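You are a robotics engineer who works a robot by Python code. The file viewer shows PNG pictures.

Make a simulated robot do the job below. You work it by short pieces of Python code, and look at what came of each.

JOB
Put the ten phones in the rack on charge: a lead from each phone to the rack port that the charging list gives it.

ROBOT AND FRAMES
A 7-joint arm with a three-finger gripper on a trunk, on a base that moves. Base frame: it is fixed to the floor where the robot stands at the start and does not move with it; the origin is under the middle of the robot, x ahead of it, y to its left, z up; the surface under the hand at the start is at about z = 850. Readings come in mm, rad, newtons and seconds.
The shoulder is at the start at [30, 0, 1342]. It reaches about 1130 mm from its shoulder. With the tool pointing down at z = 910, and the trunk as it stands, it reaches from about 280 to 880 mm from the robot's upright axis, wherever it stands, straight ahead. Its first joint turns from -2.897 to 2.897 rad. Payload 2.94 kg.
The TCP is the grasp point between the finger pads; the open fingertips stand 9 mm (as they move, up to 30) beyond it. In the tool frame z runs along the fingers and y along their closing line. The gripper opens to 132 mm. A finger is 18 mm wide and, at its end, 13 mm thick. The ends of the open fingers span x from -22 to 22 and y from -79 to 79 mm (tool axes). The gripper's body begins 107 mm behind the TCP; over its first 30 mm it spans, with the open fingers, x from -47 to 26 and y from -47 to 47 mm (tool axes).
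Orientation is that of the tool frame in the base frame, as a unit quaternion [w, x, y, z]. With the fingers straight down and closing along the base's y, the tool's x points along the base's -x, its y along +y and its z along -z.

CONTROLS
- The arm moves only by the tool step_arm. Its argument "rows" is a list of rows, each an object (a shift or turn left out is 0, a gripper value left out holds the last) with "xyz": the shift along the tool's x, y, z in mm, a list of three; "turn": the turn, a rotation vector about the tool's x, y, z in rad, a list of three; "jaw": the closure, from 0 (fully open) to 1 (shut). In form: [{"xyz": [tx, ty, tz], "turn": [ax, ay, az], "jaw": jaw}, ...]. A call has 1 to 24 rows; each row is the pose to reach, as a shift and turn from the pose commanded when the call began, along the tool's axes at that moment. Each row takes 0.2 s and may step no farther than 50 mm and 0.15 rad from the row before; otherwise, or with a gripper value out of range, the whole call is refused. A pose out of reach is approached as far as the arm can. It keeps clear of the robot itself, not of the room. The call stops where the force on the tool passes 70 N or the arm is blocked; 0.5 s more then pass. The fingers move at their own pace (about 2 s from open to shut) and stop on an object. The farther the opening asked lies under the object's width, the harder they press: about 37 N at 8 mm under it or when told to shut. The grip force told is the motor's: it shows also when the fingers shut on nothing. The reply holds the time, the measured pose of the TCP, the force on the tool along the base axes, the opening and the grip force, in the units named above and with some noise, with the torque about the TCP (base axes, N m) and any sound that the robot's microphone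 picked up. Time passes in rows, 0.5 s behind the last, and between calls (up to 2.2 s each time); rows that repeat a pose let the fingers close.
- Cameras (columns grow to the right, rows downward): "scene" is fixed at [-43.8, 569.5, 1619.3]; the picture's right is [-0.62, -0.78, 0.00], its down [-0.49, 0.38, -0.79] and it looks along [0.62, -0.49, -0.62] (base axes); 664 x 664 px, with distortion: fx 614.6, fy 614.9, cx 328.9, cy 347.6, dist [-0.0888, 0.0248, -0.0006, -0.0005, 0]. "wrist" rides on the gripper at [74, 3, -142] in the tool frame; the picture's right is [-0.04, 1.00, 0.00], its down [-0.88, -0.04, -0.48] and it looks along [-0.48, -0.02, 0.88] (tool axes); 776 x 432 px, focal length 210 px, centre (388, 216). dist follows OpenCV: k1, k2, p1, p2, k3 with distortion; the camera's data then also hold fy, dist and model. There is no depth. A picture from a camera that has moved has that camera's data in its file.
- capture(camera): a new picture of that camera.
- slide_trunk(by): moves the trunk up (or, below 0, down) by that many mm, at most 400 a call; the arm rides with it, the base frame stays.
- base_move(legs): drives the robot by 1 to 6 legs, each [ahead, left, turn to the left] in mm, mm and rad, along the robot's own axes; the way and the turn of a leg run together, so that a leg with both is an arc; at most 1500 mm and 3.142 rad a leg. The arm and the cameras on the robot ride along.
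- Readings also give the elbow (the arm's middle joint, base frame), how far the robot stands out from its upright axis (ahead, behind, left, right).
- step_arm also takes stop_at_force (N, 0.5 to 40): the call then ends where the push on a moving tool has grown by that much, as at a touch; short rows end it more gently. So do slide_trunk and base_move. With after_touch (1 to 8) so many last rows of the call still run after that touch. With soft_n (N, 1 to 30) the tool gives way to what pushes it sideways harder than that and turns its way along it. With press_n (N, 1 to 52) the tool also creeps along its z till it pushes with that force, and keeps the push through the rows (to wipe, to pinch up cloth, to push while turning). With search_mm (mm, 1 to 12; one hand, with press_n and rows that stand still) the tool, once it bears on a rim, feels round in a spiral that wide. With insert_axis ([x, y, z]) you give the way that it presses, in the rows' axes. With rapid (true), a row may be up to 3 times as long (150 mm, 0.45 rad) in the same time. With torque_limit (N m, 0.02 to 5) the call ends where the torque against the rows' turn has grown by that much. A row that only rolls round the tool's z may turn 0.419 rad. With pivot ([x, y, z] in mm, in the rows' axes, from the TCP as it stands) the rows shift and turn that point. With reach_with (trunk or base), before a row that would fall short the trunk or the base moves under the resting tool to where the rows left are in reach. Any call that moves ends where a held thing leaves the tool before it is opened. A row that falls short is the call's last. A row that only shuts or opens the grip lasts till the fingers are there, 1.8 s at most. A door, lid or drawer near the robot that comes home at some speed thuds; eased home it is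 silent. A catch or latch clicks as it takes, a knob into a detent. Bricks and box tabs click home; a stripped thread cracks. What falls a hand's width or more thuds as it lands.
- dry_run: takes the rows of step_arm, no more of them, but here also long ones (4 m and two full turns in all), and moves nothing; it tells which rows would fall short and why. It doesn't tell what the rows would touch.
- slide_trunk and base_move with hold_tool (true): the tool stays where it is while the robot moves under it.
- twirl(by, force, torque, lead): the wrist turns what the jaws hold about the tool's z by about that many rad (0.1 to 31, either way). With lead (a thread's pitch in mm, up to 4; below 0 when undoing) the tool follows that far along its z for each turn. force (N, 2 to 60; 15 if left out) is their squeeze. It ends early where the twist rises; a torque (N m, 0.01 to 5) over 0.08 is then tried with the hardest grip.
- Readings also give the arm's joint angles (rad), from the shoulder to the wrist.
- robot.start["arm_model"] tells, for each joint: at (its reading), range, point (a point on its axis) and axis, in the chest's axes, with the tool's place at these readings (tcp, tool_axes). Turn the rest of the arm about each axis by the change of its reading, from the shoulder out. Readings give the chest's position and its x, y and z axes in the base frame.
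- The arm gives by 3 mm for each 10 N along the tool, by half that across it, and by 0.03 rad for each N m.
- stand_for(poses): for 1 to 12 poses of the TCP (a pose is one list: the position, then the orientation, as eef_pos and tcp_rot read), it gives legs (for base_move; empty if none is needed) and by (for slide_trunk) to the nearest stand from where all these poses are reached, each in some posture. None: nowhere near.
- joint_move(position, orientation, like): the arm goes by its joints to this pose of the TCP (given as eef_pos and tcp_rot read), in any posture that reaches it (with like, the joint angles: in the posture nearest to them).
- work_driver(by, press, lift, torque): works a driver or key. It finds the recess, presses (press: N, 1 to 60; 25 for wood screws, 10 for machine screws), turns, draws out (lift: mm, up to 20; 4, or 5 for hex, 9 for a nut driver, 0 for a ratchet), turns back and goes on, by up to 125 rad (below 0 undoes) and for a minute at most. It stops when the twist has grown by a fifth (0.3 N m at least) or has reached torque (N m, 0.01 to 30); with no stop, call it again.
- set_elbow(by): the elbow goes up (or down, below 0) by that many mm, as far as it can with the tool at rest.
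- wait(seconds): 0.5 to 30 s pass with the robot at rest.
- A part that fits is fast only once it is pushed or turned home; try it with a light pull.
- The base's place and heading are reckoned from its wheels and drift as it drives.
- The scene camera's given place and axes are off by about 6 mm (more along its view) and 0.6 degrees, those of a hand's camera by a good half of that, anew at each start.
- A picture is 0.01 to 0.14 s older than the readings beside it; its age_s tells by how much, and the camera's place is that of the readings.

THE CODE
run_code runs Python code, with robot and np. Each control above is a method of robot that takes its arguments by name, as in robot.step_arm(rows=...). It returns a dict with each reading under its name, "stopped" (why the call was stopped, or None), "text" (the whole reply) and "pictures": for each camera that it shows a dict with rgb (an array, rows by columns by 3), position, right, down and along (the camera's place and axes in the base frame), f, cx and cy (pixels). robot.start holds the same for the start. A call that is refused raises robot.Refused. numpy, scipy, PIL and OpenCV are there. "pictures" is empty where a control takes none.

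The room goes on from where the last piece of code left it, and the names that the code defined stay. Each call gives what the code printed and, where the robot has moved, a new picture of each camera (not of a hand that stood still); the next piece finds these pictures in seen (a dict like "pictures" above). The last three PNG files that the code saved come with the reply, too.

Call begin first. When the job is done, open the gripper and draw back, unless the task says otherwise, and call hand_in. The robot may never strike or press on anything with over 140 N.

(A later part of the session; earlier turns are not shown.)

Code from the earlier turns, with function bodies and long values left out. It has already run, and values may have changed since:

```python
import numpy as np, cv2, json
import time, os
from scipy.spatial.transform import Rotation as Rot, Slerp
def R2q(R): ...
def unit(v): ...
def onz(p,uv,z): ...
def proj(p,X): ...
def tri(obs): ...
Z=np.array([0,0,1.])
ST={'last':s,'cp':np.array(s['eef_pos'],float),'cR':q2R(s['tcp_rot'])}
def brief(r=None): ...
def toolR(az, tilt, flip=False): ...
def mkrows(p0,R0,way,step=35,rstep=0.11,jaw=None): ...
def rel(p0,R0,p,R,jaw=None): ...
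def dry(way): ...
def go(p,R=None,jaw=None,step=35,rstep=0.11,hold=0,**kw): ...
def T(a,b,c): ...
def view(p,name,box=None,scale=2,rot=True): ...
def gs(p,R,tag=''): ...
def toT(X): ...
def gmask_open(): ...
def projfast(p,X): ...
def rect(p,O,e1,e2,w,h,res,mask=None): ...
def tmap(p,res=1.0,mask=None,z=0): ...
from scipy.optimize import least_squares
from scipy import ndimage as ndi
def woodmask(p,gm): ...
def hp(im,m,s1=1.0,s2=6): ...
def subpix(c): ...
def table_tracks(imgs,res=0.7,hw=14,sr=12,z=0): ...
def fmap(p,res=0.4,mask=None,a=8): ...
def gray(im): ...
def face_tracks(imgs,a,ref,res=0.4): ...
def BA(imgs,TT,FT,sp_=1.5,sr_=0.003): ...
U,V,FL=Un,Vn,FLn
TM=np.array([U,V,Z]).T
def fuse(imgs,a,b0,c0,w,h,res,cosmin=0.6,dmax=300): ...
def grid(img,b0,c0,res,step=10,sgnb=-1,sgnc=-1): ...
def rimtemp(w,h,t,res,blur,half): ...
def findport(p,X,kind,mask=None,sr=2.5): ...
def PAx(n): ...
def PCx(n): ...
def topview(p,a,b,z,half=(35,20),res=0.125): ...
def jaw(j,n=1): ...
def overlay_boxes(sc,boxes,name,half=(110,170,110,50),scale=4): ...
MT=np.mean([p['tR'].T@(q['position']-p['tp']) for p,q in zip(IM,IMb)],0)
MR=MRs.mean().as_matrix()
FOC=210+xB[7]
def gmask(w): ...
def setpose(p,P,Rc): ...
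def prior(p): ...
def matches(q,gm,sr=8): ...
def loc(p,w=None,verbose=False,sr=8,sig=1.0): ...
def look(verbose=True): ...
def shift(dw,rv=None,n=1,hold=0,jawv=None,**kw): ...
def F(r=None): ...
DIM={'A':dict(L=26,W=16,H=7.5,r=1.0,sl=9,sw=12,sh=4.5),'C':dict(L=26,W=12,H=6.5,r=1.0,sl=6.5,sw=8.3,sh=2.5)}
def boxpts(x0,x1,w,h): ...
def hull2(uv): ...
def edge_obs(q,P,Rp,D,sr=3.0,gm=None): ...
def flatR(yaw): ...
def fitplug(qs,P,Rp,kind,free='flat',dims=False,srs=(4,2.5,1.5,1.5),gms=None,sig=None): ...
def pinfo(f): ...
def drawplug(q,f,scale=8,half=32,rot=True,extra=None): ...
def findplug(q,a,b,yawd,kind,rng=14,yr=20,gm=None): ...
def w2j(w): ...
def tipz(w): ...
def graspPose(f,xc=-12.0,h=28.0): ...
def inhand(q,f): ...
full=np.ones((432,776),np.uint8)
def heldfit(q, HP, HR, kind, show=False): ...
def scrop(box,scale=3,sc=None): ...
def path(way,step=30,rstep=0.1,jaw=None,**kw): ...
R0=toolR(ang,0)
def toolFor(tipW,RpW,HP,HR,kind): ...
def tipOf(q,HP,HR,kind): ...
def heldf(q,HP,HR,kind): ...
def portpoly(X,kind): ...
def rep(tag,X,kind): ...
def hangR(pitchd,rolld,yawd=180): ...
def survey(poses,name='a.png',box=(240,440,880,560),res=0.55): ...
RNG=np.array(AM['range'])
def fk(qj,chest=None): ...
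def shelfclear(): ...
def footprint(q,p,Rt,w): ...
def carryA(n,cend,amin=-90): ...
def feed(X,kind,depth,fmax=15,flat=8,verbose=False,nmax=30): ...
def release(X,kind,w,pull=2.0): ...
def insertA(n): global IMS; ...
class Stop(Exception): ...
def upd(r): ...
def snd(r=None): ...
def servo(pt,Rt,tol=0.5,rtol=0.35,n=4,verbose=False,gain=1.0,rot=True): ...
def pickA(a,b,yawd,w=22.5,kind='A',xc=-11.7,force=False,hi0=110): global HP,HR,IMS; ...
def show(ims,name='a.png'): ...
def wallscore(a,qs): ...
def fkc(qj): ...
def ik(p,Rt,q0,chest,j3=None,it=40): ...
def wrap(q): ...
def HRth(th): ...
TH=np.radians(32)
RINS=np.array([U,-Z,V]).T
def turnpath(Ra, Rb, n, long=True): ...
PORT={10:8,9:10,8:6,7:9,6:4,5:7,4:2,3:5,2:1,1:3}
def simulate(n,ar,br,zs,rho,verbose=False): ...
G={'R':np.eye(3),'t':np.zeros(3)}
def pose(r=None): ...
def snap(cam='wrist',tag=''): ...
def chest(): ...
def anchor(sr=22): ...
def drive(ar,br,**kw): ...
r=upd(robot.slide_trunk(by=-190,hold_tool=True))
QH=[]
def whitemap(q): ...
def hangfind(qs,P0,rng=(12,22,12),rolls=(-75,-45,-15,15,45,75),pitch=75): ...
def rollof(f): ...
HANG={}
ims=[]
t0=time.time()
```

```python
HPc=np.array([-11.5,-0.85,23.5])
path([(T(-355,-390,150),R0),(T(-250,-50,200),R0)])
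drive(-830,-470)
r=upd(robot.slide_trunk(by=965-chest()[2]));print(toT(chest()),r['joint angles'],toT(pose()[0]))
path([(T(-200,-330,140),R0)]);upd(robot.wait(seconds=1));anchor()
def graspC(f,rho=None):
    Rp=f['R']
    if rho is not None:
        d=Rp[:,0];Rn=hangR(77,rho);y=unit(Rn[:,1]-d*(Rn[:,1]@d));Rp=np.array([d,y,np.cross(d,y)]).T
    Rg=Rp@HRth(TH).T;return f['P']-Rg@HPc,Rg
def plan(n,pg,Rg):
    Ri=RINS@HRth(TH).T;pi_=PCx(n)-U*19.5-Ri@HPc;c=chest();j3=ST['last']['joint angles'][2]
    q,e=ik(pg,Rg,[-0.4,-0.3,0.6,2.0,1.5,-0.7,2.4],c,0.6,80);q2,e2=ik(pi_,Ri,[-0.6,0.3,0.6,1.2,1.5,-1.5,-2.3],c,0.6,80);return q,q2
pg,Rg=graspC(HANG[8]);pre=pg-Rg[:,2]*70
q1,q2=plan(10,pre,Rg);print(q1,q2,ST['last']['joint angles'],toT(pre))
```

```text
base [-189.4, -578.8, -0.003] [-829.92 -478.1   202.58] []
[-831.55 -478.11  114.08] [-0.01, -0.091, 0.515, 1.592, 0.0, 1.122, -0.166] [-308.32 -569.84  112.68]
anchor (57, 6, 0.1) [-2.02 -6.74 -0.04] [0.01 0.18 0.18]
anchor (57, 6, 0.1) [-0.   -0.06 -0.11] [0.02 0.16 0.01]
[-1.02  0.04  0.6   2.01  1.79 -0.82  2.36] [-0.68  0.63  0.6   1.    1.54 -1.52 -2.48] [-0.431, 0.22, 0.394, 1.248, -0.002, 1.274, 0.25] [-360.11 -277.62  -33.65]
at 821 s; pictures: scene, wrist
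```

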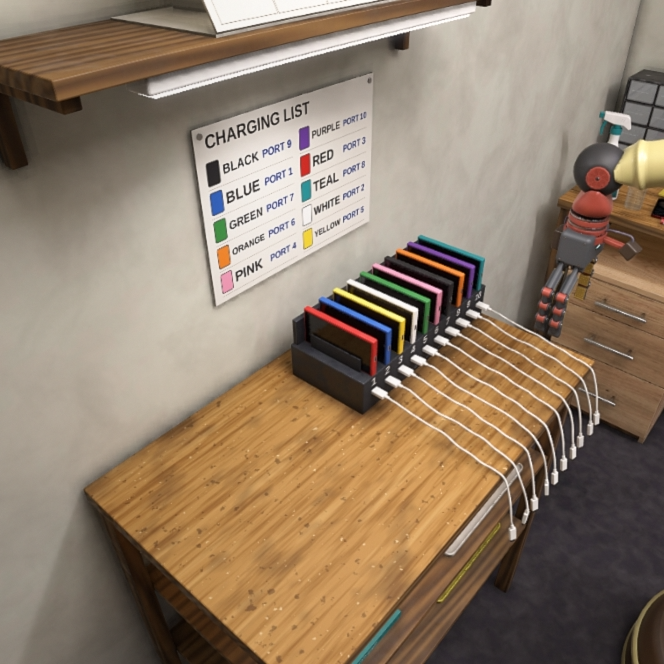

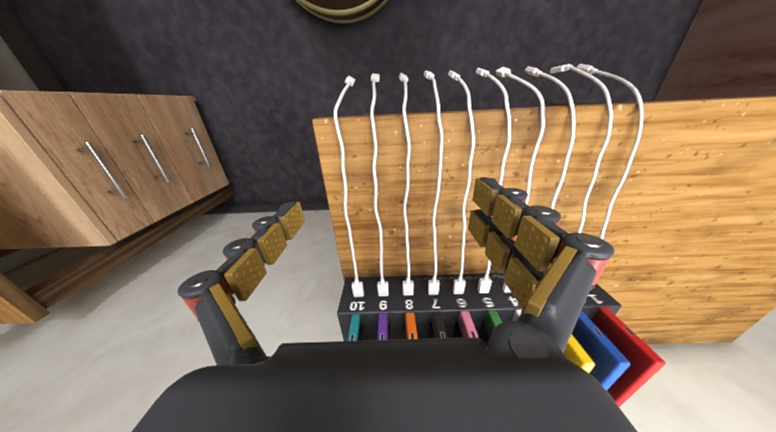

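```python
def jmove(p,Rt,like):
    pr=G['R'].T@(p-G['t']);return upd(robot.joint_move(position=pr.tolist(),orientation=[float(x) for x in R2q(G['R'].T@Rt)],like=[float(x) for x in like]))
path([(T(-350,-310,230),R0)],jaw=w2j(26))
ph=T(-340,-290,200);qh,e=ik(ph,Rg,q1,chest(),0.5);print(qh,e)
r=jmove(ph,Rg,qh);print(r['joint angles'],toT(pose()[0]),snd())
pre2=pg-Rg[:,2]*110
print(dry([(pre2+Z*60,Rg),(pre2,Rg),(pg,Rg)]))
path([(pre2+Z*60,Rg),(pre2,Rg)],step=25);upd(robot.wait(seconds=0.5));qa=look()
path([(pg-Rg[:,2]*45,Rg)],step=15);upd(robot.wait(seconds=0.5));qb=look();print(ST['last']['joint angles'])
show([drawplug(qa,HANG[8],8,40,False),drawplug(qb,HANG[8],8,40,False)])
```

```text
[-0.96 -0.27  0.5   1.84  2.18 -1.03  1.66] 2.2781500582364958e-06
[-0.972, -0.22, 0.374, 1.911, 2.173, -1.037, 1.674] [-341.69 -289.99  201.18] []
every row is in reach
loc (26, 0, 0.12) tool [-383.74 -265.46   -6.66] d prior [ 0.88 -0.47  0.74] d eef [ 1.02 -1.41  1.26] rot [-0.12 -0.06 -0.17]
loc (21, 0, 0.11) tool [-341.6  -288.68  -49.78] d prior [ 0.56 -0.31  0.19] d eef [ 1.56 -0.77  0.04] rot [-0.01 -0.06 -0.03]
[-0.981, -0.024, 0.744, 1.911, 1.778, -0.812, 2.328]
at 833 s; pictures: scene, wrist, a.png
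```

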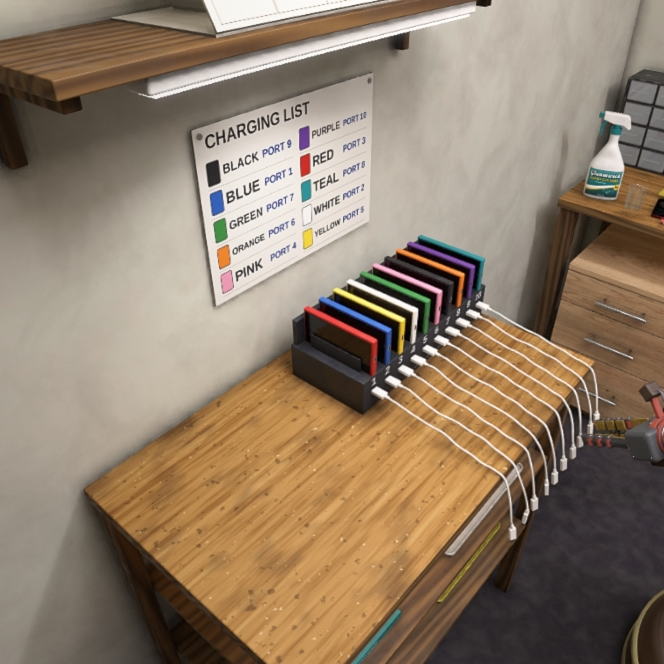

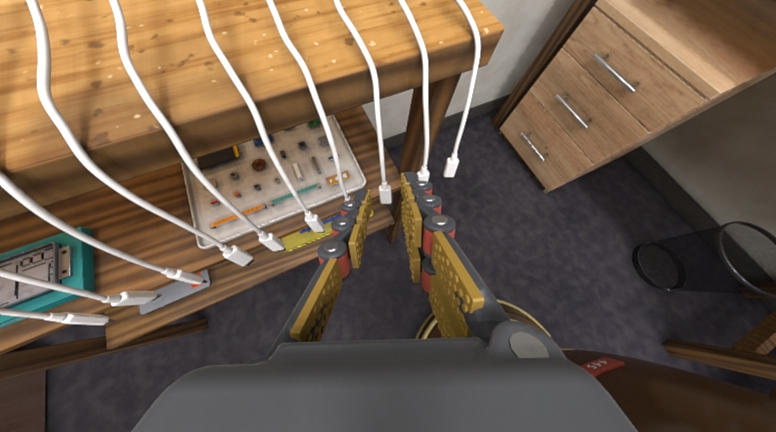

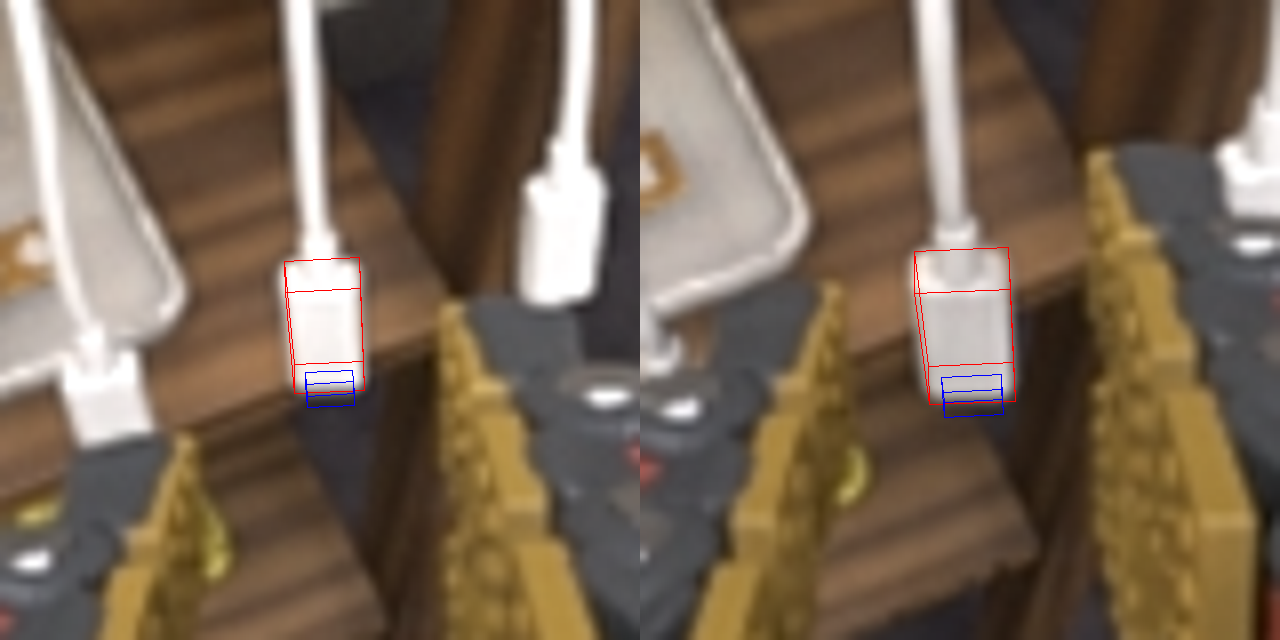

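```python
def vis(q,P):
    uv,d=projfast(q,P);return d>50 and 10<uv[0]<766 and 10<uv[1]<400 and gmask(q['w'])[int(uv[1]),int(uv[0])]>0
def refit(k,extra):
    f=HANG[k];qs=[q for q in QH if abs(toT(q['position'])[1]-toT(f['P'])[1])<175 and vis(q,f['P'])]
    f2=fitplug(qs+extra,f['P'],f['R'],'C',free='6',srs=(1.5,1.2,1.0),sig=[0.02,0.02,0.02,0.1,0.1,0.1],gms=[gmask(132)]*len(qs)+[full]*len(extra));print('refit',pinfo(f2));return f2
def hdesc(P,Rr): return 'P %s theta %.1f yaw %.1f roll %.1f'%(P,np.degrees(np.arctan2(Rr[2,0],-Rr[0,0])),np.degrees(np.arcsin(-Rr[1,0])),np.degrees(np.arcsin(Rr[1,2])))
f=refit(8,[qa,qb]);pg,Rg=graspC(f)
jaw(w2j(22))
q=servo(pg-Rg[:,2]*20,Rg,1.0,0.7,n=2);q=servo(pg,Rg,0.6,0.8,n=3);upd(robot.wait(seconds=0.5));q=look();print('pre',hdesc(*inhand(q,f)),F())
i0=drawplug(q,f,10,30,False);qpre=q
for w in (16,4): r=jaw(w2j(w))
upd(robot.wait(seconds=0.5));q=look();brief();print('post',hdesc(*inhand(q,f)));qpost=q
show([i0,drawplug(q,f,10,30,False)])
```

```text
refit P [-305.64 -306.47 -105.21] yaw -178.7 pitch -77.5 roll 28.7 n 121/4 med 0.06 grow -0.05
loc (5, 0, 0.09) tool [-313.57 -300.24  -80.75] d prior [ 0.42 -0.1   0.17] d eef [ 0.27 -0.58  1.06] rot [-0.05 -0.06 -0.02]
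pre P [-11.13  -0.58  23.99] theta 32.1 yaw 0.1 roll -0.2 [ 0.13  0.19 -0.19]
loc (6, 0, 0.11) tool [-313.35 -300.75  -80.61] d prior [ 0.77 -1.38 -0.51] d eef [ 1.27 -2.44 -0.29] rot [ 0.   -0.14 -0.11]
t 840.0 p [287.9, -304.0, 771.0] F [0.4, 0.3, -1.2] T [-0.06, 0.02, 0.02] w 11.8 gf 29.1 stop None
    ['mean force: [-0.02, -0.06, 0.09]', 'stops so far: 1, the hardest at 85 N']
post P [-11.51  -0.87  23.75] theta 32.1 yaw -0.0 roll -0.3
at 840 s; pictures: scene, wrist, a.png
```

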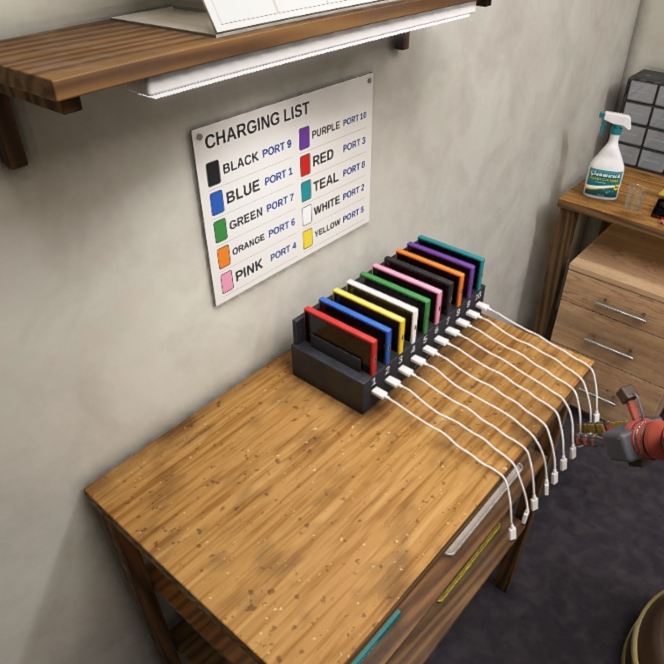

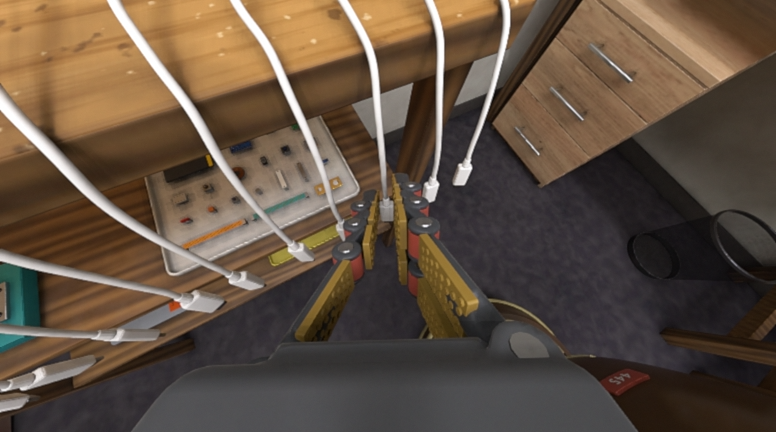

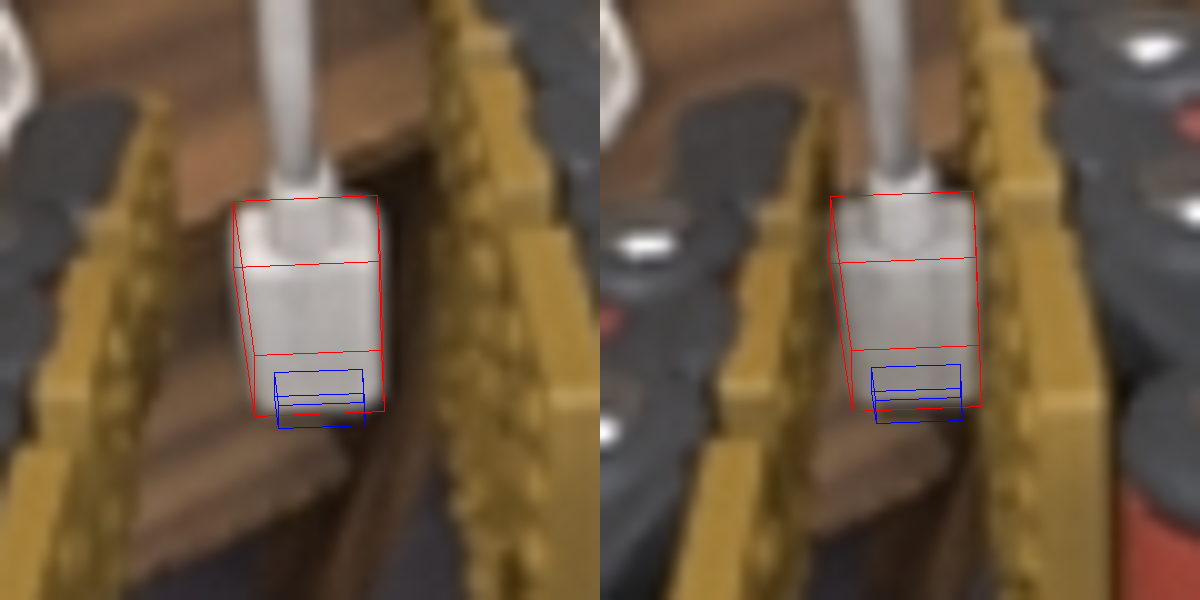

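```python
def heldfit2(q,HP,HR,sth=2.0,sray=0.01):
    qq=setpose(q,MT.copy(),MR.copy());qq.pop('bl',None);D=DIM['C'];r=D['r'];P,Rp=HP.copy(),HR.copy()
    rayd=unit(HP-MT);e1=unit(np.cross([0,1,0],rayd));x=np.zeros(5)
    def ap(x): return HP+e1*x[0]+np.array([0,x[1],0]),Rot.from_rotvec([0,np.radians(x[2]),np.radians(x[3])]).as_matrix()@HR
    for sr in (2,1.5,1.2):
        ob=edge_obs(qq,P,Rp,D,sr,full)
        if len(ob)<8: return HP,HR,0,qq
        Xn,n,u,w=[np.array([o[i] for o in ob]) for i in range(4)]
        def res(x):
            P2,R2=ap(x);uv,d=projfast(qq,P2+(Xn*[D['L']/2-r,D['W']/2-r,D['H']/2-r])@R2.T)
            return np.concatenate([(((uv-u)*n).sum(1)+r*FOC/d+x[4])*w,[x[0]*0.05,x[1]*0.3,x[2]/sth*0.6,x[3]*0.5,x[4]*2]])
        x=least_squares(res,x,loss='soft_l1',f_scale=0.25).x;P,Rp=ap(x)
    return P,Rp,len(ob),qq
HP0,HR0=inhand(qpost,f);HP0=0.5*(HP0+inhand(qpre,f)[0]);HP0[1]=-0.85;HR0=Rot.from_rotvec([0,0,np.radians(0.5)]).as_matrix()@HRth(np.arctan2(HR0[2,0],-HR0[0,0]))
HP,HR,nn,qq=heldfit2(qpost,HP0,HR0);print(hdesc(HP0,HR0),'->',hdesc(HP,HR),nn)
def carryway(n,k):
    p0,Rs=pose();P0=toT(p0+Rs@HP);bn=toT(PCx(n))[1];Ri=RINS@HR.T
    way=[(T(P0[0]-7,P0[1],-45),Rs),(T(-305,P0[1],25),Rs),(T(-275,P0[1],90),Rs)]
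    RR,roll=turnpath(Rs,Ri,17);A=np.array([-275,P0[1],90]);B=np.array([-190,P0[1]*0.6+bn*0.4,185]);C=np.array([-95,bn+10,155])
    for t,R_ in list(zip(np.linspace(0,1,17),RR))[1:]: way.append((T(*((1-t)**2*A+2*t*(1-t)*B+t*t*C)),R_))
    way+=[(T(-65,bn+3,120),Ri),(T(-38,bn,113),Ri)]
    return [(p-R_@HP,R_) for p,R_ in way]
def checkway(way):
    qq=np.array(ST['last']['joint angles']);Q=[];em=0;c=chest();Rh=G['R']@Rot.from_rotvec(Z*ST['last']['robot x, y, heading'][2]).as_matrix()
    for p,R_ in way: qq,e=ik(Rh.T@(p-c)+c,Rh.T@R_,qq,c,0.55);Q.append(qq);em=max(em,e)
    Q=np.array(Q);mg=np.minimum(Q-RNG[:,0],RNG[:,1]-Q).min(0);print('margins',mg,'min|j6| %.2f err %.3f'%(np.abs(Q[:,5]).min(),em));return mg.min()>0.08 and np.abs(Q[:,5]).min()>0.2 and em<0.01
way=carryway(10,8);assert checkway(way)
IMS=[]
for seg in (way[:3],way[3:9],way[9:15],way[15:19]):
    path(seg,step=15,rstep=0.09,stop_at_force=4);print(toT(pose()[0]),ST['last']['joint angles'],F(),ST['last']['gripper_width']);IMS.append(scrop((400,220,664,480),2))
show(IMS)
```

```text
P [-11.32  -0.85  23.87] theta 32.1 yaw 0.4 roll -0.3 -> P [-11.48  -0.94  23.79] theta 31.8 yaw 0.8 roll -0.5 34
margins [1.94 1.36 1.   0.6  0.77 0.43 0.54] min|j6| 0.82 err 0.000
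[-284.9  -298.45  113.78] [-0.874, -0.07, 0.466, 1.841, 2.086, -0.927, 1.799] [-1.02 -0.02 -1.2 ] 11.8
[-219.7  -308.18  150.18] [-0.876, 0.201, 0.304, 1.737, 1.902, -1.206, 0.244] [-0.39  0.07 -0.4 ] 11.8
[-159.29 -341.13  158.58] [-0.815, 0.449, 0.211, 1.651, 1.695, -1.433, -1.309] [ 0.31 -0.56 -0.6 ] 11.8
[-118.25 -368.75  153.88] [-0.75, 0.634, 0.154, 1.555, 1.585, -1.585, -2.382] [-0.77 -0.88 -0.1 ] 11.8
at 864 s; pictures: scene, wrist, a.png
```

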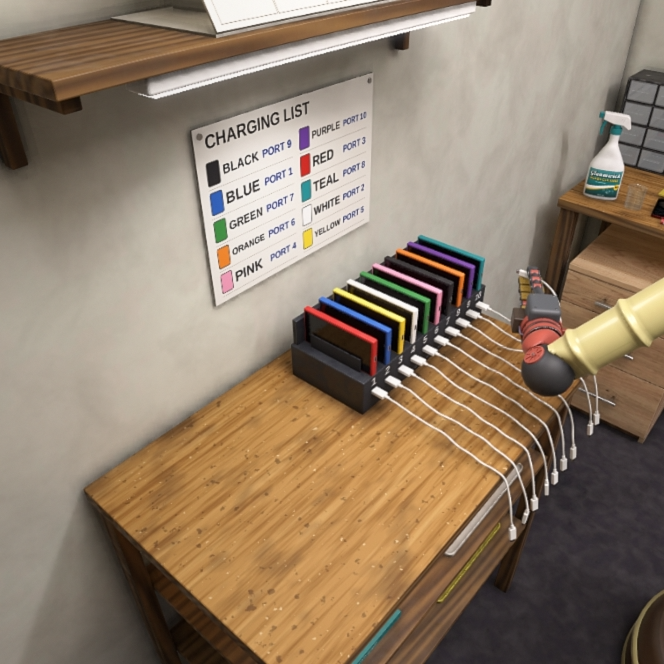

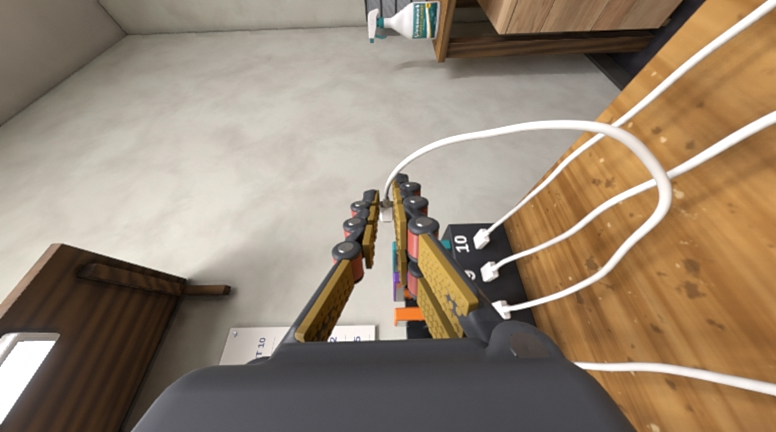

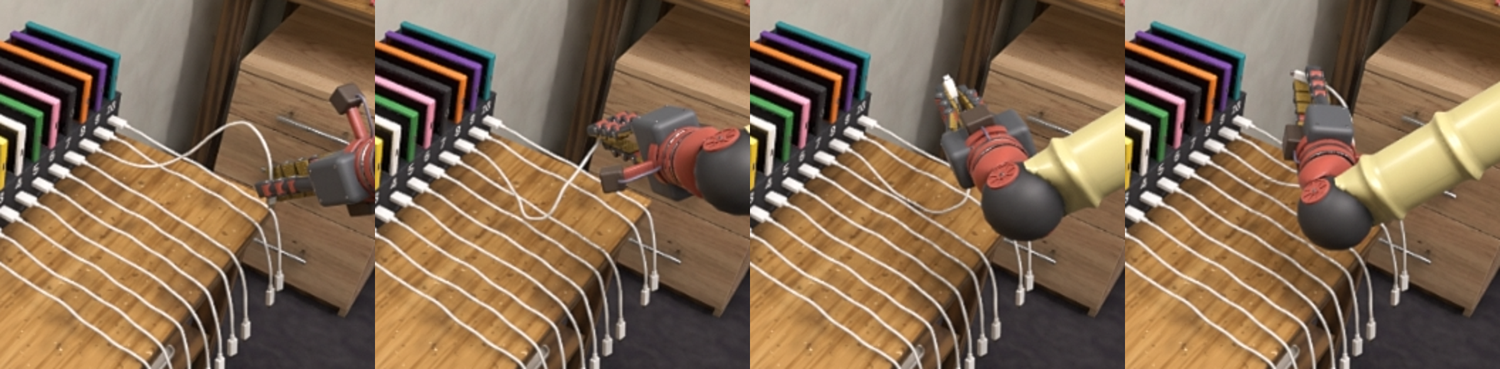

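```python
path(way[19:],step=15);upd(robot.wait(seconds=0.5));print(ST['last']['joint angles'],F())
for i in range(3): q=look()
a_,b_,nn,qq=heldfit2(q,HP,HR);print(hdesc(a_,b_),nn)
X=PCx(10);print(toT(tipOf(q,HP,HR,'C'))-toT(X))
def drawC(q,X,scale=9,half=36): return np.rot90(drawplug(q,heldf(q,HP,HR,'C'),scale,half,False,extra=[portpoly(X,'C')]),-1)
show([drawC(q,X),np.rot90(drawplug(q,dict(P=heldf(q,HP,HR,'C')['P'],R=TM*0,D=DIM['C']),9,36,False),-1)])
```

```text
[-0.695, 0.78, 0.14, 1.405, 1.545, -1.545, -2.398] [-0.47  0.14 -0.23]
loc (27, 0, 0.21) tool [ -58.43 -379.46  112.95] d prior [ 1.78 -0.62 -0.33] d eef [ 1.57 -1.29  0.47] rot [ 0.08 -0.05 -0.03]
loc (28, 0, 0.2) tool [ -58.42 -379.48  112.93] d prior [ 1.8  -0.65 -0.35] d eef [ 1.59 -1.31  0.45] rot [ 0.09 -0.05 -0.02]
loc (28, 0, 0.2) tool [ -58.39 -379.47  112.94] d prior [ 1.82 -0.64 -0.35] d eef [ 1.61 -1.31  0.45] rot [ 0.08 -0.03 -0.03]
P [-11.04  -2.14  24.02] theta 31.7 yaw 1.1 roll -0.7 23
[-16.19  -2.78   0.58]
at 866 s; pictures: scene, wrist, a.png
```

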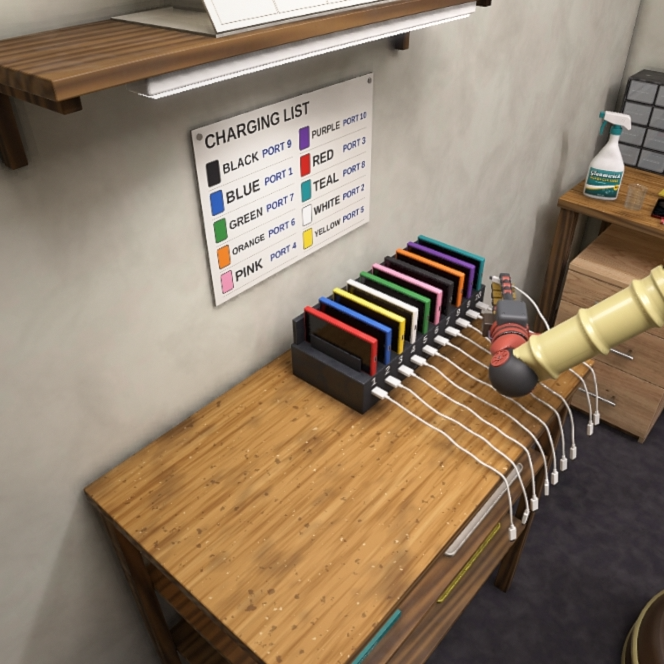

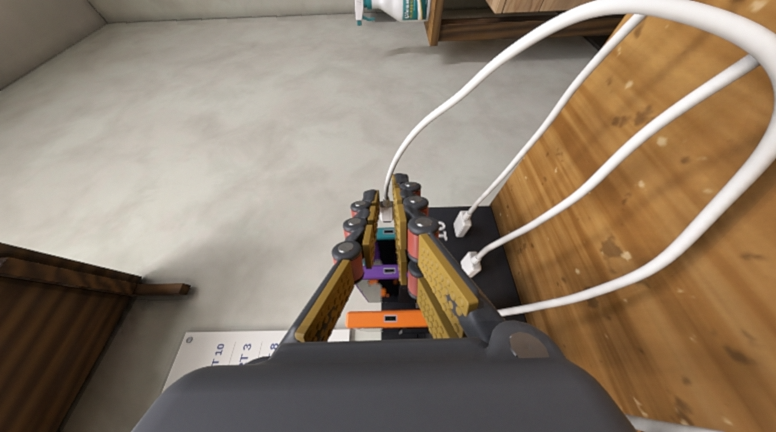

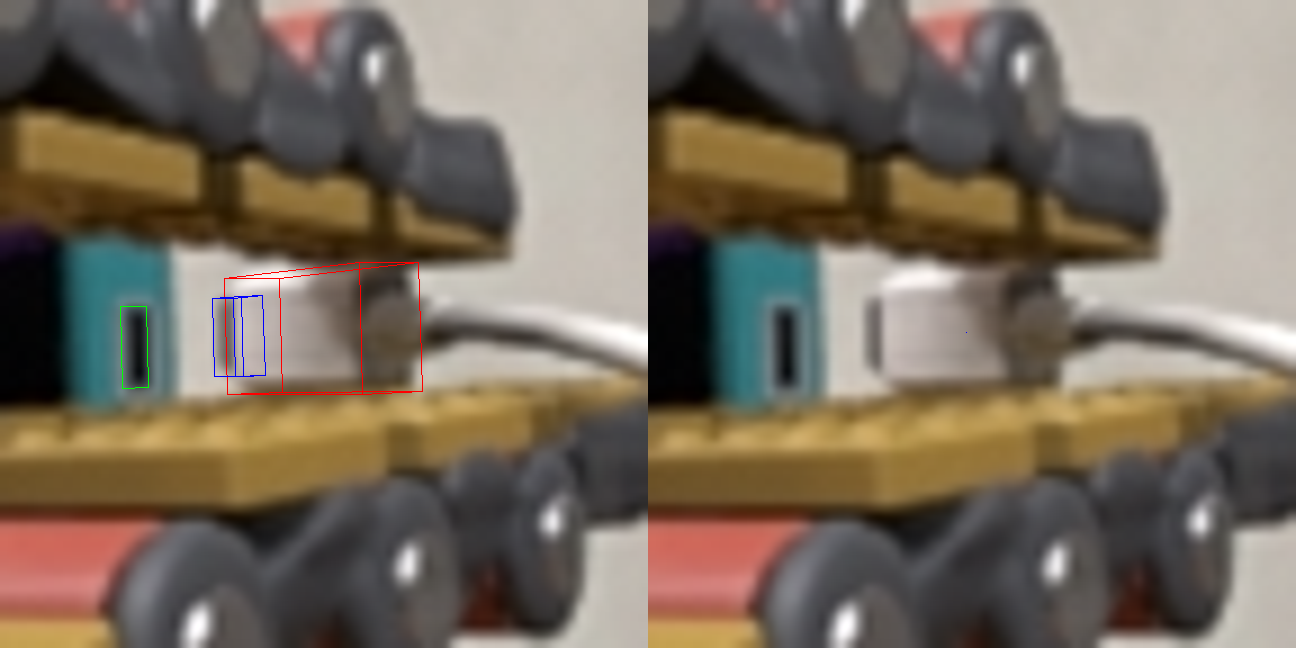

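```python
DONE=set();ST['sock']=[]
def findsock(q,X,sr=1.6):
    res=0.1;half=(26,54);n=int(sr/res)
    im,m,d=rect(q,X+V*(half[0]+n)*res+Z*(half[1]+n)*res,-V,-Z,2*(half[0]+n)+1,2*(half[1]+n)+1,res,None)
    if m.mean()<1: return None
    o,i=rimtemp(5.2,11.2,1.1,res,0.5*d.mean()/170,half)
    s_=subpix(cv2.matchTemplate(gray(im),-i,cv2.TM_CCOEFF_NORMED))
    if s_ is None or s_[2]<0.85: return None
    return X-V*(s_[0]-n)*res-Z*(s_[1]-n)*res,s_[2]
_matches=matches
def matches(q,gm,sr=8):
    Xs,us,ws,nt=_matches(q,gm,sr);Xs,us,ws=list(Xs),list(us),list(ws)
    for n in ST['sock']:
        X=PCx(n);o=findsock(q,X,2.5 if sr>5 else 1.2)
        if o is not None: Xs.append(X);us.append(projfast(q,o[0])[0]);ws.append(1/0.1)
    return np.array(Xs),np.array(us),np.array(ws),nt
def sockres(q,ns): return {n:(None if findsock(q,PCx(n)) is None else (toT(findsock(q,PCx(n))[0])-toT(PCx(n))).round(2).tolist()) for n in ns}
print(sockres(q,[10,9,8]))
ST['sock']=[10,9,8];q=look();print(sockres(q,[10,9,8]))
ST['sock']=[9,8]
pt,Rt=toolFor(X-U*3.5,RINS,HP,HR,'C')
q=servo(pt,Rt,(1.0,0.35,0.35),0.6,n=6,verbose=True);print(toT(tipOf(q,HP,HR,'C'))-toT(X),F(),sockres(q,[9,8]))
show([drawC(q,X),np.rot90(drawplug(q,dict(P=heldf(q,HP,HR,'C')['P'],R=TM*0,D=DIM['C']),9,36,False),-1)])
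```

```text
{10: [-0.0, -0.48, -0.11], 9: [0.0, -0.27, -0.11], 8: [0.0, -0.39, -0.1]}
loc (28, 3, 0.25) tool [ -58.43 -379.23  113.04] d prior [ 1.78 -0.4  -0.24] d eef [ 1.57 -1.07  0.56] rot [-0.01 -0.04 -0.03]
{10: [0.0, -0.28, 0.03], 9: [0.0, -0.05, -0.03], 8: [-0.0, -0.17, -0.1]}
  servo (28, 2, 0.23) [12.69  2.45 -0.72] [0. 0. 0.]
  servo (27, 2, 0.32) [-0.15 -0.22 -0.12] [0. 0. 0.]
[-3.39  0.11  0.09] [ 0.37  0.34 -0.2 ] {9: [-0.0, -0.09, -0.03], 8: [0.0, -0.2, -0.06]}
at 867 s; pictures: scene, wrist, a.png
```

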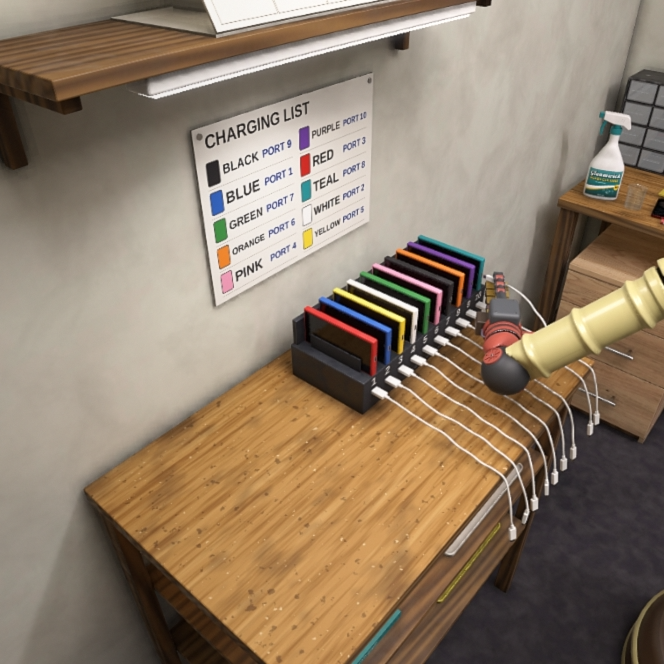

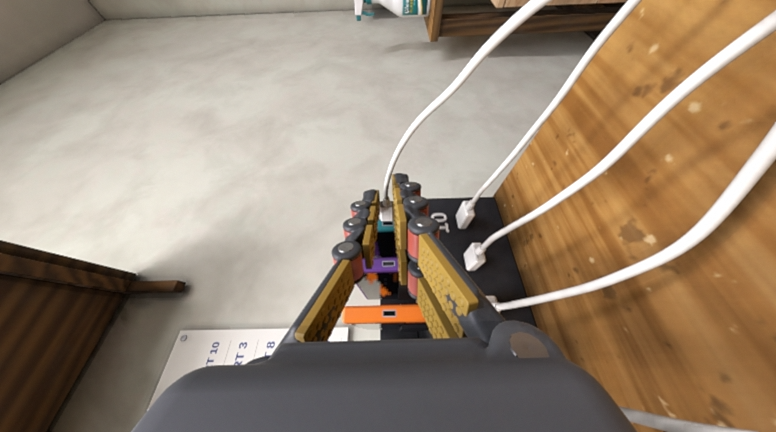

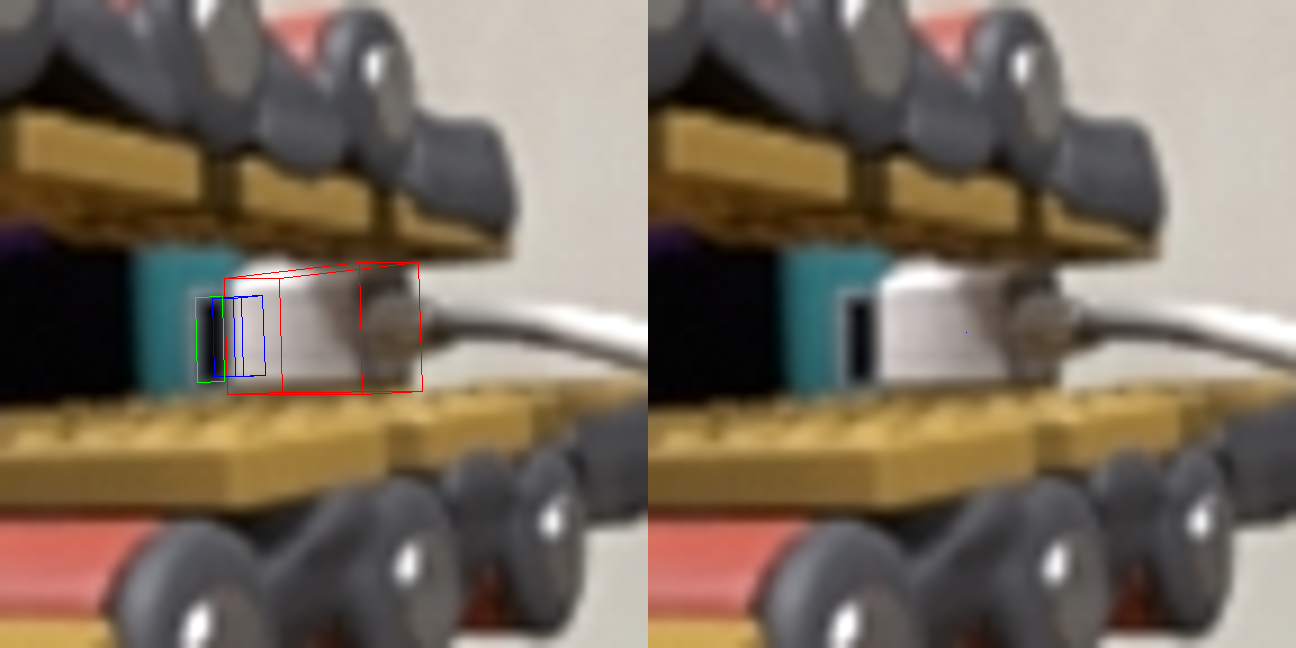

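```python
ok,e,q=feed(X,'C',7,fmax=13,nmax=22)
show([drawC(q,X),np.rot90(drawplug(q,dict(P=heldf(q,HP,HR,'C')['P'],R=TM*0,D=DIM['C']),9,36,False),-1)]);brief()
```

```text
-1.4(0.3,-0.1):0 -0.9(0.5,-0.1):0 0.7(0.0,-1.3):0 2.3(0.3,-1.3):2 2.3(0.3,-1.3):2 3.0(0.4,-1.2):5 3.5(0.3,-1.0):6 3.8(0.3,-0.8):6 4.6(0.3,-0.5):7 6.9(-0.2,-0.4):7 ['heard: snap'] 7.5(0.3,-0.2):6 8.3(0.4,-0.2):6 8.3(0.4,-0.2):7 8.4(0.3,-0.2):11 8.5(0.3,-0.2):15 F [-15.01  -0.95   0.52]
t 877.5 p [576.4, -330.6, 964.4] F [-16.0, -4.0, 0.6] T [0.01, -0.02, -0.26] w 11.8 gf 29.5 stop None
    ['mean force: [-14.6, -3.59, 0.52]', "joints allow a turn about the tool's z of: [5.585, -0.524]", 'stops so far: 1, the hardest at 85 N']
at 878 s; pictures: scene, wrist, a.png
```

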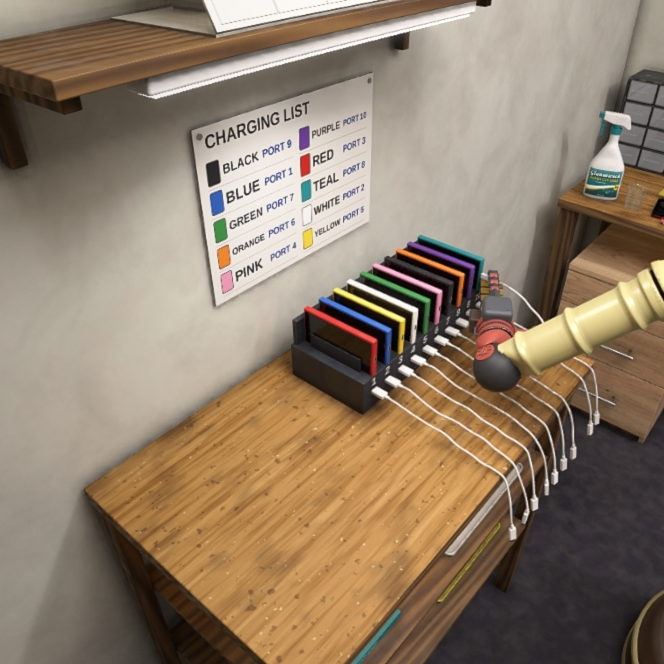

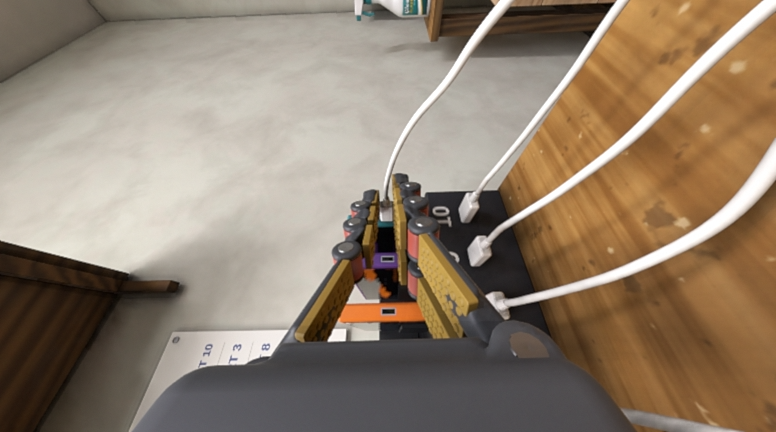

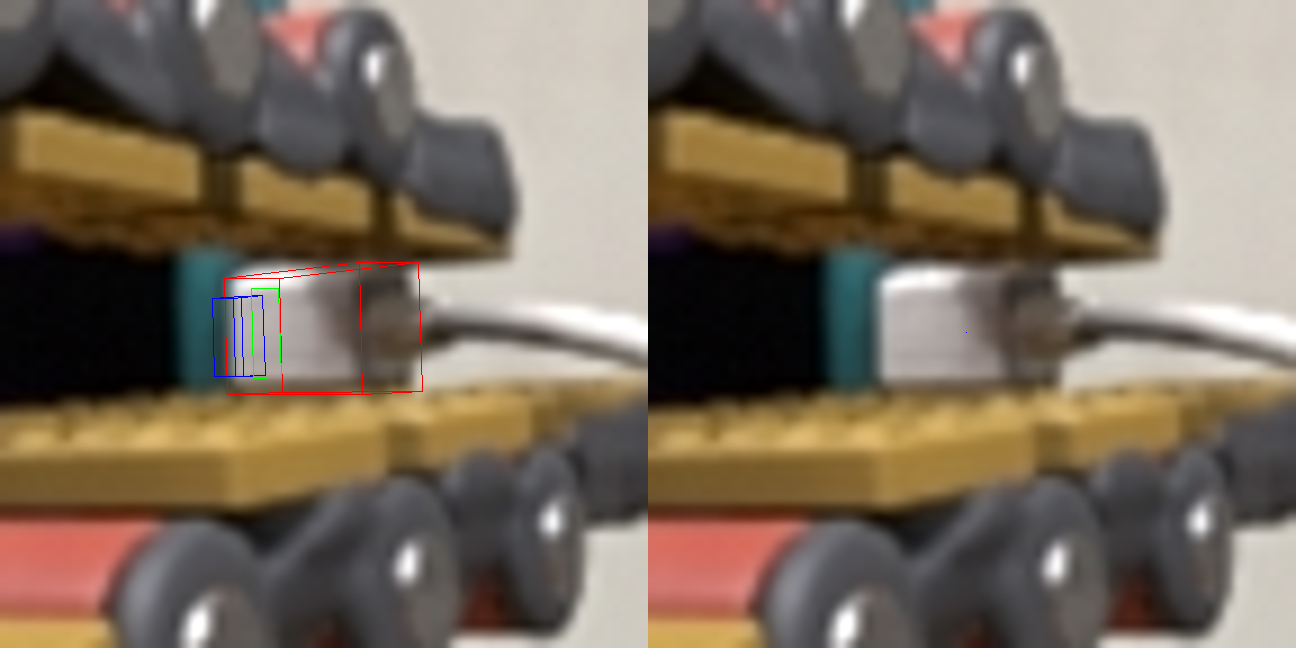

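```python
def releaseC(n):
    global IMS
    X=PCx(n);e0=toT(tipOf(look(False),HP,HR,'C'))-toT(X)
    for i in range(10):
        f_=F();shift(TM@np.array([-np.clip(0.15*(-f_[0]),0.4,1.5),0.1*f_[1],0.1*f_[2]]),hold=2)
        if F()[0]>-1.0: break
    e=toT(tipOf(look(False),HP,HR,'C'))-toT(X);print('eased',F(),'depth %.2f -> %.2f'%(e0[0],e[0]),snd())
    jaw(w2j(24));print('open',F(),snd());Rt=pose()[1]
    shift(-Rt[:,2]*25,n=4,hold=1);shift(-Rt[:,2]*30,n=3,hold=2);q=look(False)
    f=fitplug([q],X-U*11.5,RINS,'C',free='6',srs=(2,1.5),gms=[full],sig=[0.02,30,0.02,30,30,30]);print('phone',n,pinfo(f) if f else None,F())
    if f: IMS.append(np.rot90(drawplug(q,f,7,36,False),-1))
    DONE.add(n);return q
IMS=[];q=releaseC(10)
p0,Rt=pose();path([(p0-Rt[:,2]*40+Z*10,Rt),(T(-130,toT(X)[1]+90,200),Rt)],step=15)
IMS.append(scrop((420,220,620,440),3));show(IMS)
```

```text
eased [ 0.04  0.98 -0.52] depth 8.47 -> 7.61 []
open [ 0.1   0.67 -0.03] []
phone 10 P [ -13.72 -391.    113.92] yaw 0.0 pitch -0.0 roll -90.0 n 30/1 med 0.14 grow -0.47 [-0.29  0.08  0.13]
at 886 s; pictures: scene, wrist, a.png
```

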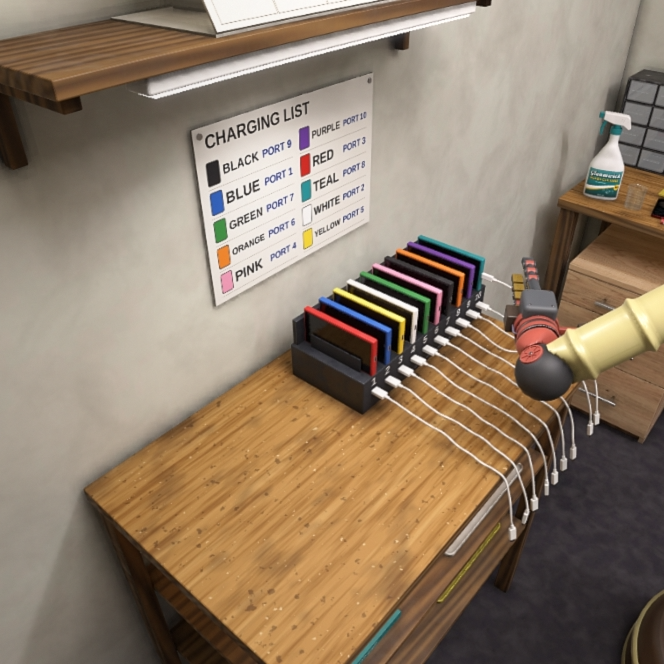

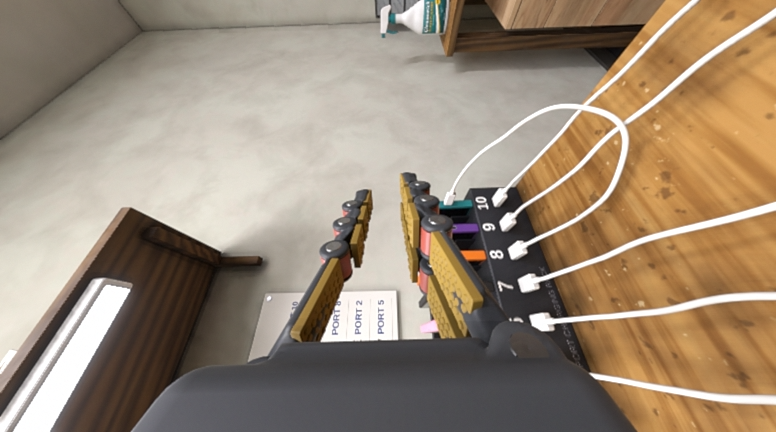

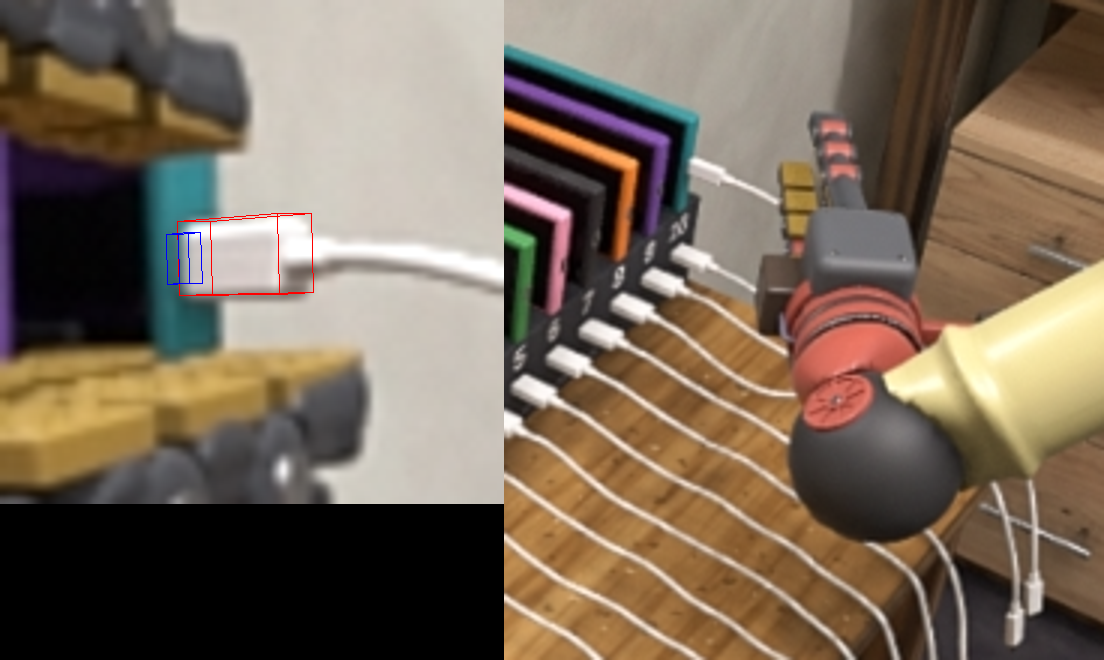

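```python
def stance_ok(n,rho,ar,br):
    r_,_=simulate(n,ar,br,965,rho);return r_[0]>0.15 and r_[2]>0.3 and r_[3]<0.005 and r_[4][1]<0,r_
def pickC(n,rho=None):
    global HP,HR,IMS
    k=PORT[n];ST['sock']=[];pg,Rg=graspC(HANG[k],rho);p0,Rs=pose()
    RR,roll=turnpath(Rg,Rs,17);RR=RR[::-1];ph=T(-345,toT(pg)[1]+15,170);pre2=pg-Rg[:,2]*110
    way=[(p0+(ph-p0)*t,R_) for t,R_ in zip(np.linspace(0,1,17),RR)][1:]+[(pre2+Z*60,Rg),(pre2,Rg)]
    assert checkway(way+[(pg,Rg)])
    path(way,step=35,rstep=0.14,jaw=w2j(26));upd(robot.wait(seconds=1));qa=look(False)
    path([(pg-Rg[:,2]*48,Rg)],step=15);upd(robot.wait(seconds=0.5));qb=look(False)
    f2=fitplug([qa,qb],HANG[k]['P'],HANG[k]['R'],'C',free='6',srs=(3,2,1.2),sig=[0.15,0.15,0.15,0.1,0.1,0.1],gms=[full]*2)
    print('before',pinfo(HANG[k]));print('now   ',pinfo(f2),qa['n'],qb['n']);IMS=[drawplug(qb,HANG[k],7,30,False)];show(IMS)
    moved=np.linalg.norm(f2['P']-HANG[k]['P']);assert moved<2.5,'plug has moved'
    f=refit(k,[qa,qb]);gripC(f,rho)
def gripC(f,rho=None):
    global HP,HR,IMS
    pg,Rg=graspC(f,rho);jaw(w2j(22))
    q=servo(pg-Rg[:,2]*20,Rg,1.2,0.8,n=2);q=servo(pg,Rg,0.6,1.0,n=3);upd(robot.wait(seconds=0.5));qpre=look(False);print('pre',hdesc(*inhand(qpre,f)),F())
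    for w in (16,4): r=jaw(w2j(w))
    r=upd(robot.wait(seconds=0.5));qpost=look(False)
    HP0,HR0=inhand(qpost,f);HP0=0.5*(HP0+inhand(qpre,f)[0]);HP0[1]=-0.85;HR0=Rot.from_rotvec([0,0,np.radians(0.5)]).as_matrix()@HRth(np.arctan2(HR0[2,0],-HR0[0,0]))
    HP,HR,nn,qq=heldfit2(qpost,HP0,HR0);print(hdesc(HP0,HR0),'->',hdesc(HP,HR),nn,'w',r['gripper_width'],r['gripper_force'])
    IMS+=[drawplug(qpre,f,7,30,False),drawplug(qpost,heldf(qpost,HP,HR,'C'),7,30,False)];show(IMS)
    assert 11<r['gripper_width']<12.6,'bad width'
    assert np.linalg.norm(HP-HPc)<2.5
print(stance_ok(9,36,*toT(chest())[:2]))
pickC(9)
```

```text
(True, (np.float64(0.39), 6, np.float64(0.8), np.float64(0.0), [1.7, -0.8, 2.4], [1.6, -1.6, -2.5]))
margins [1.9  1.18 1.   0.57 0.64 0.38 0.64] min|j6| 0.81 err 0.000
before P [-305.61 -389.31 -105.27] yaw 178.8 pitch -75.5 roll 36.0 n 58/2 med 0.05 grow -0.02
now    P [-305.81 -388.71 -104.43] yaw -177.1 pitch -78.5 roll 32.7 n 62/2 med 0.05 grow 0.07 (40, 0, 0.09) (17, 0, 0.09)
refit P [-305.48 -389.33 -105.72] yaw -178.7 pitch -77.0 roll 37.9 n 121/4 med 0.11 grow 0.08
pre P [-10.71  -0.33  24.03] theta 32.1 yaw -0.3 roll -0.1 [ 0.24 -0.01  0.26]
P [-10.74  -0.85  23.98] theta 31.7 yaw 0.4 roll -0.3 -> P [-10.9   -0.69  23.9 ] theta 31.7 yaw 1.0 roll -0.6 16 w 12.3 30.5
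at 911 s; pictures: scene, wrist, a.png
```

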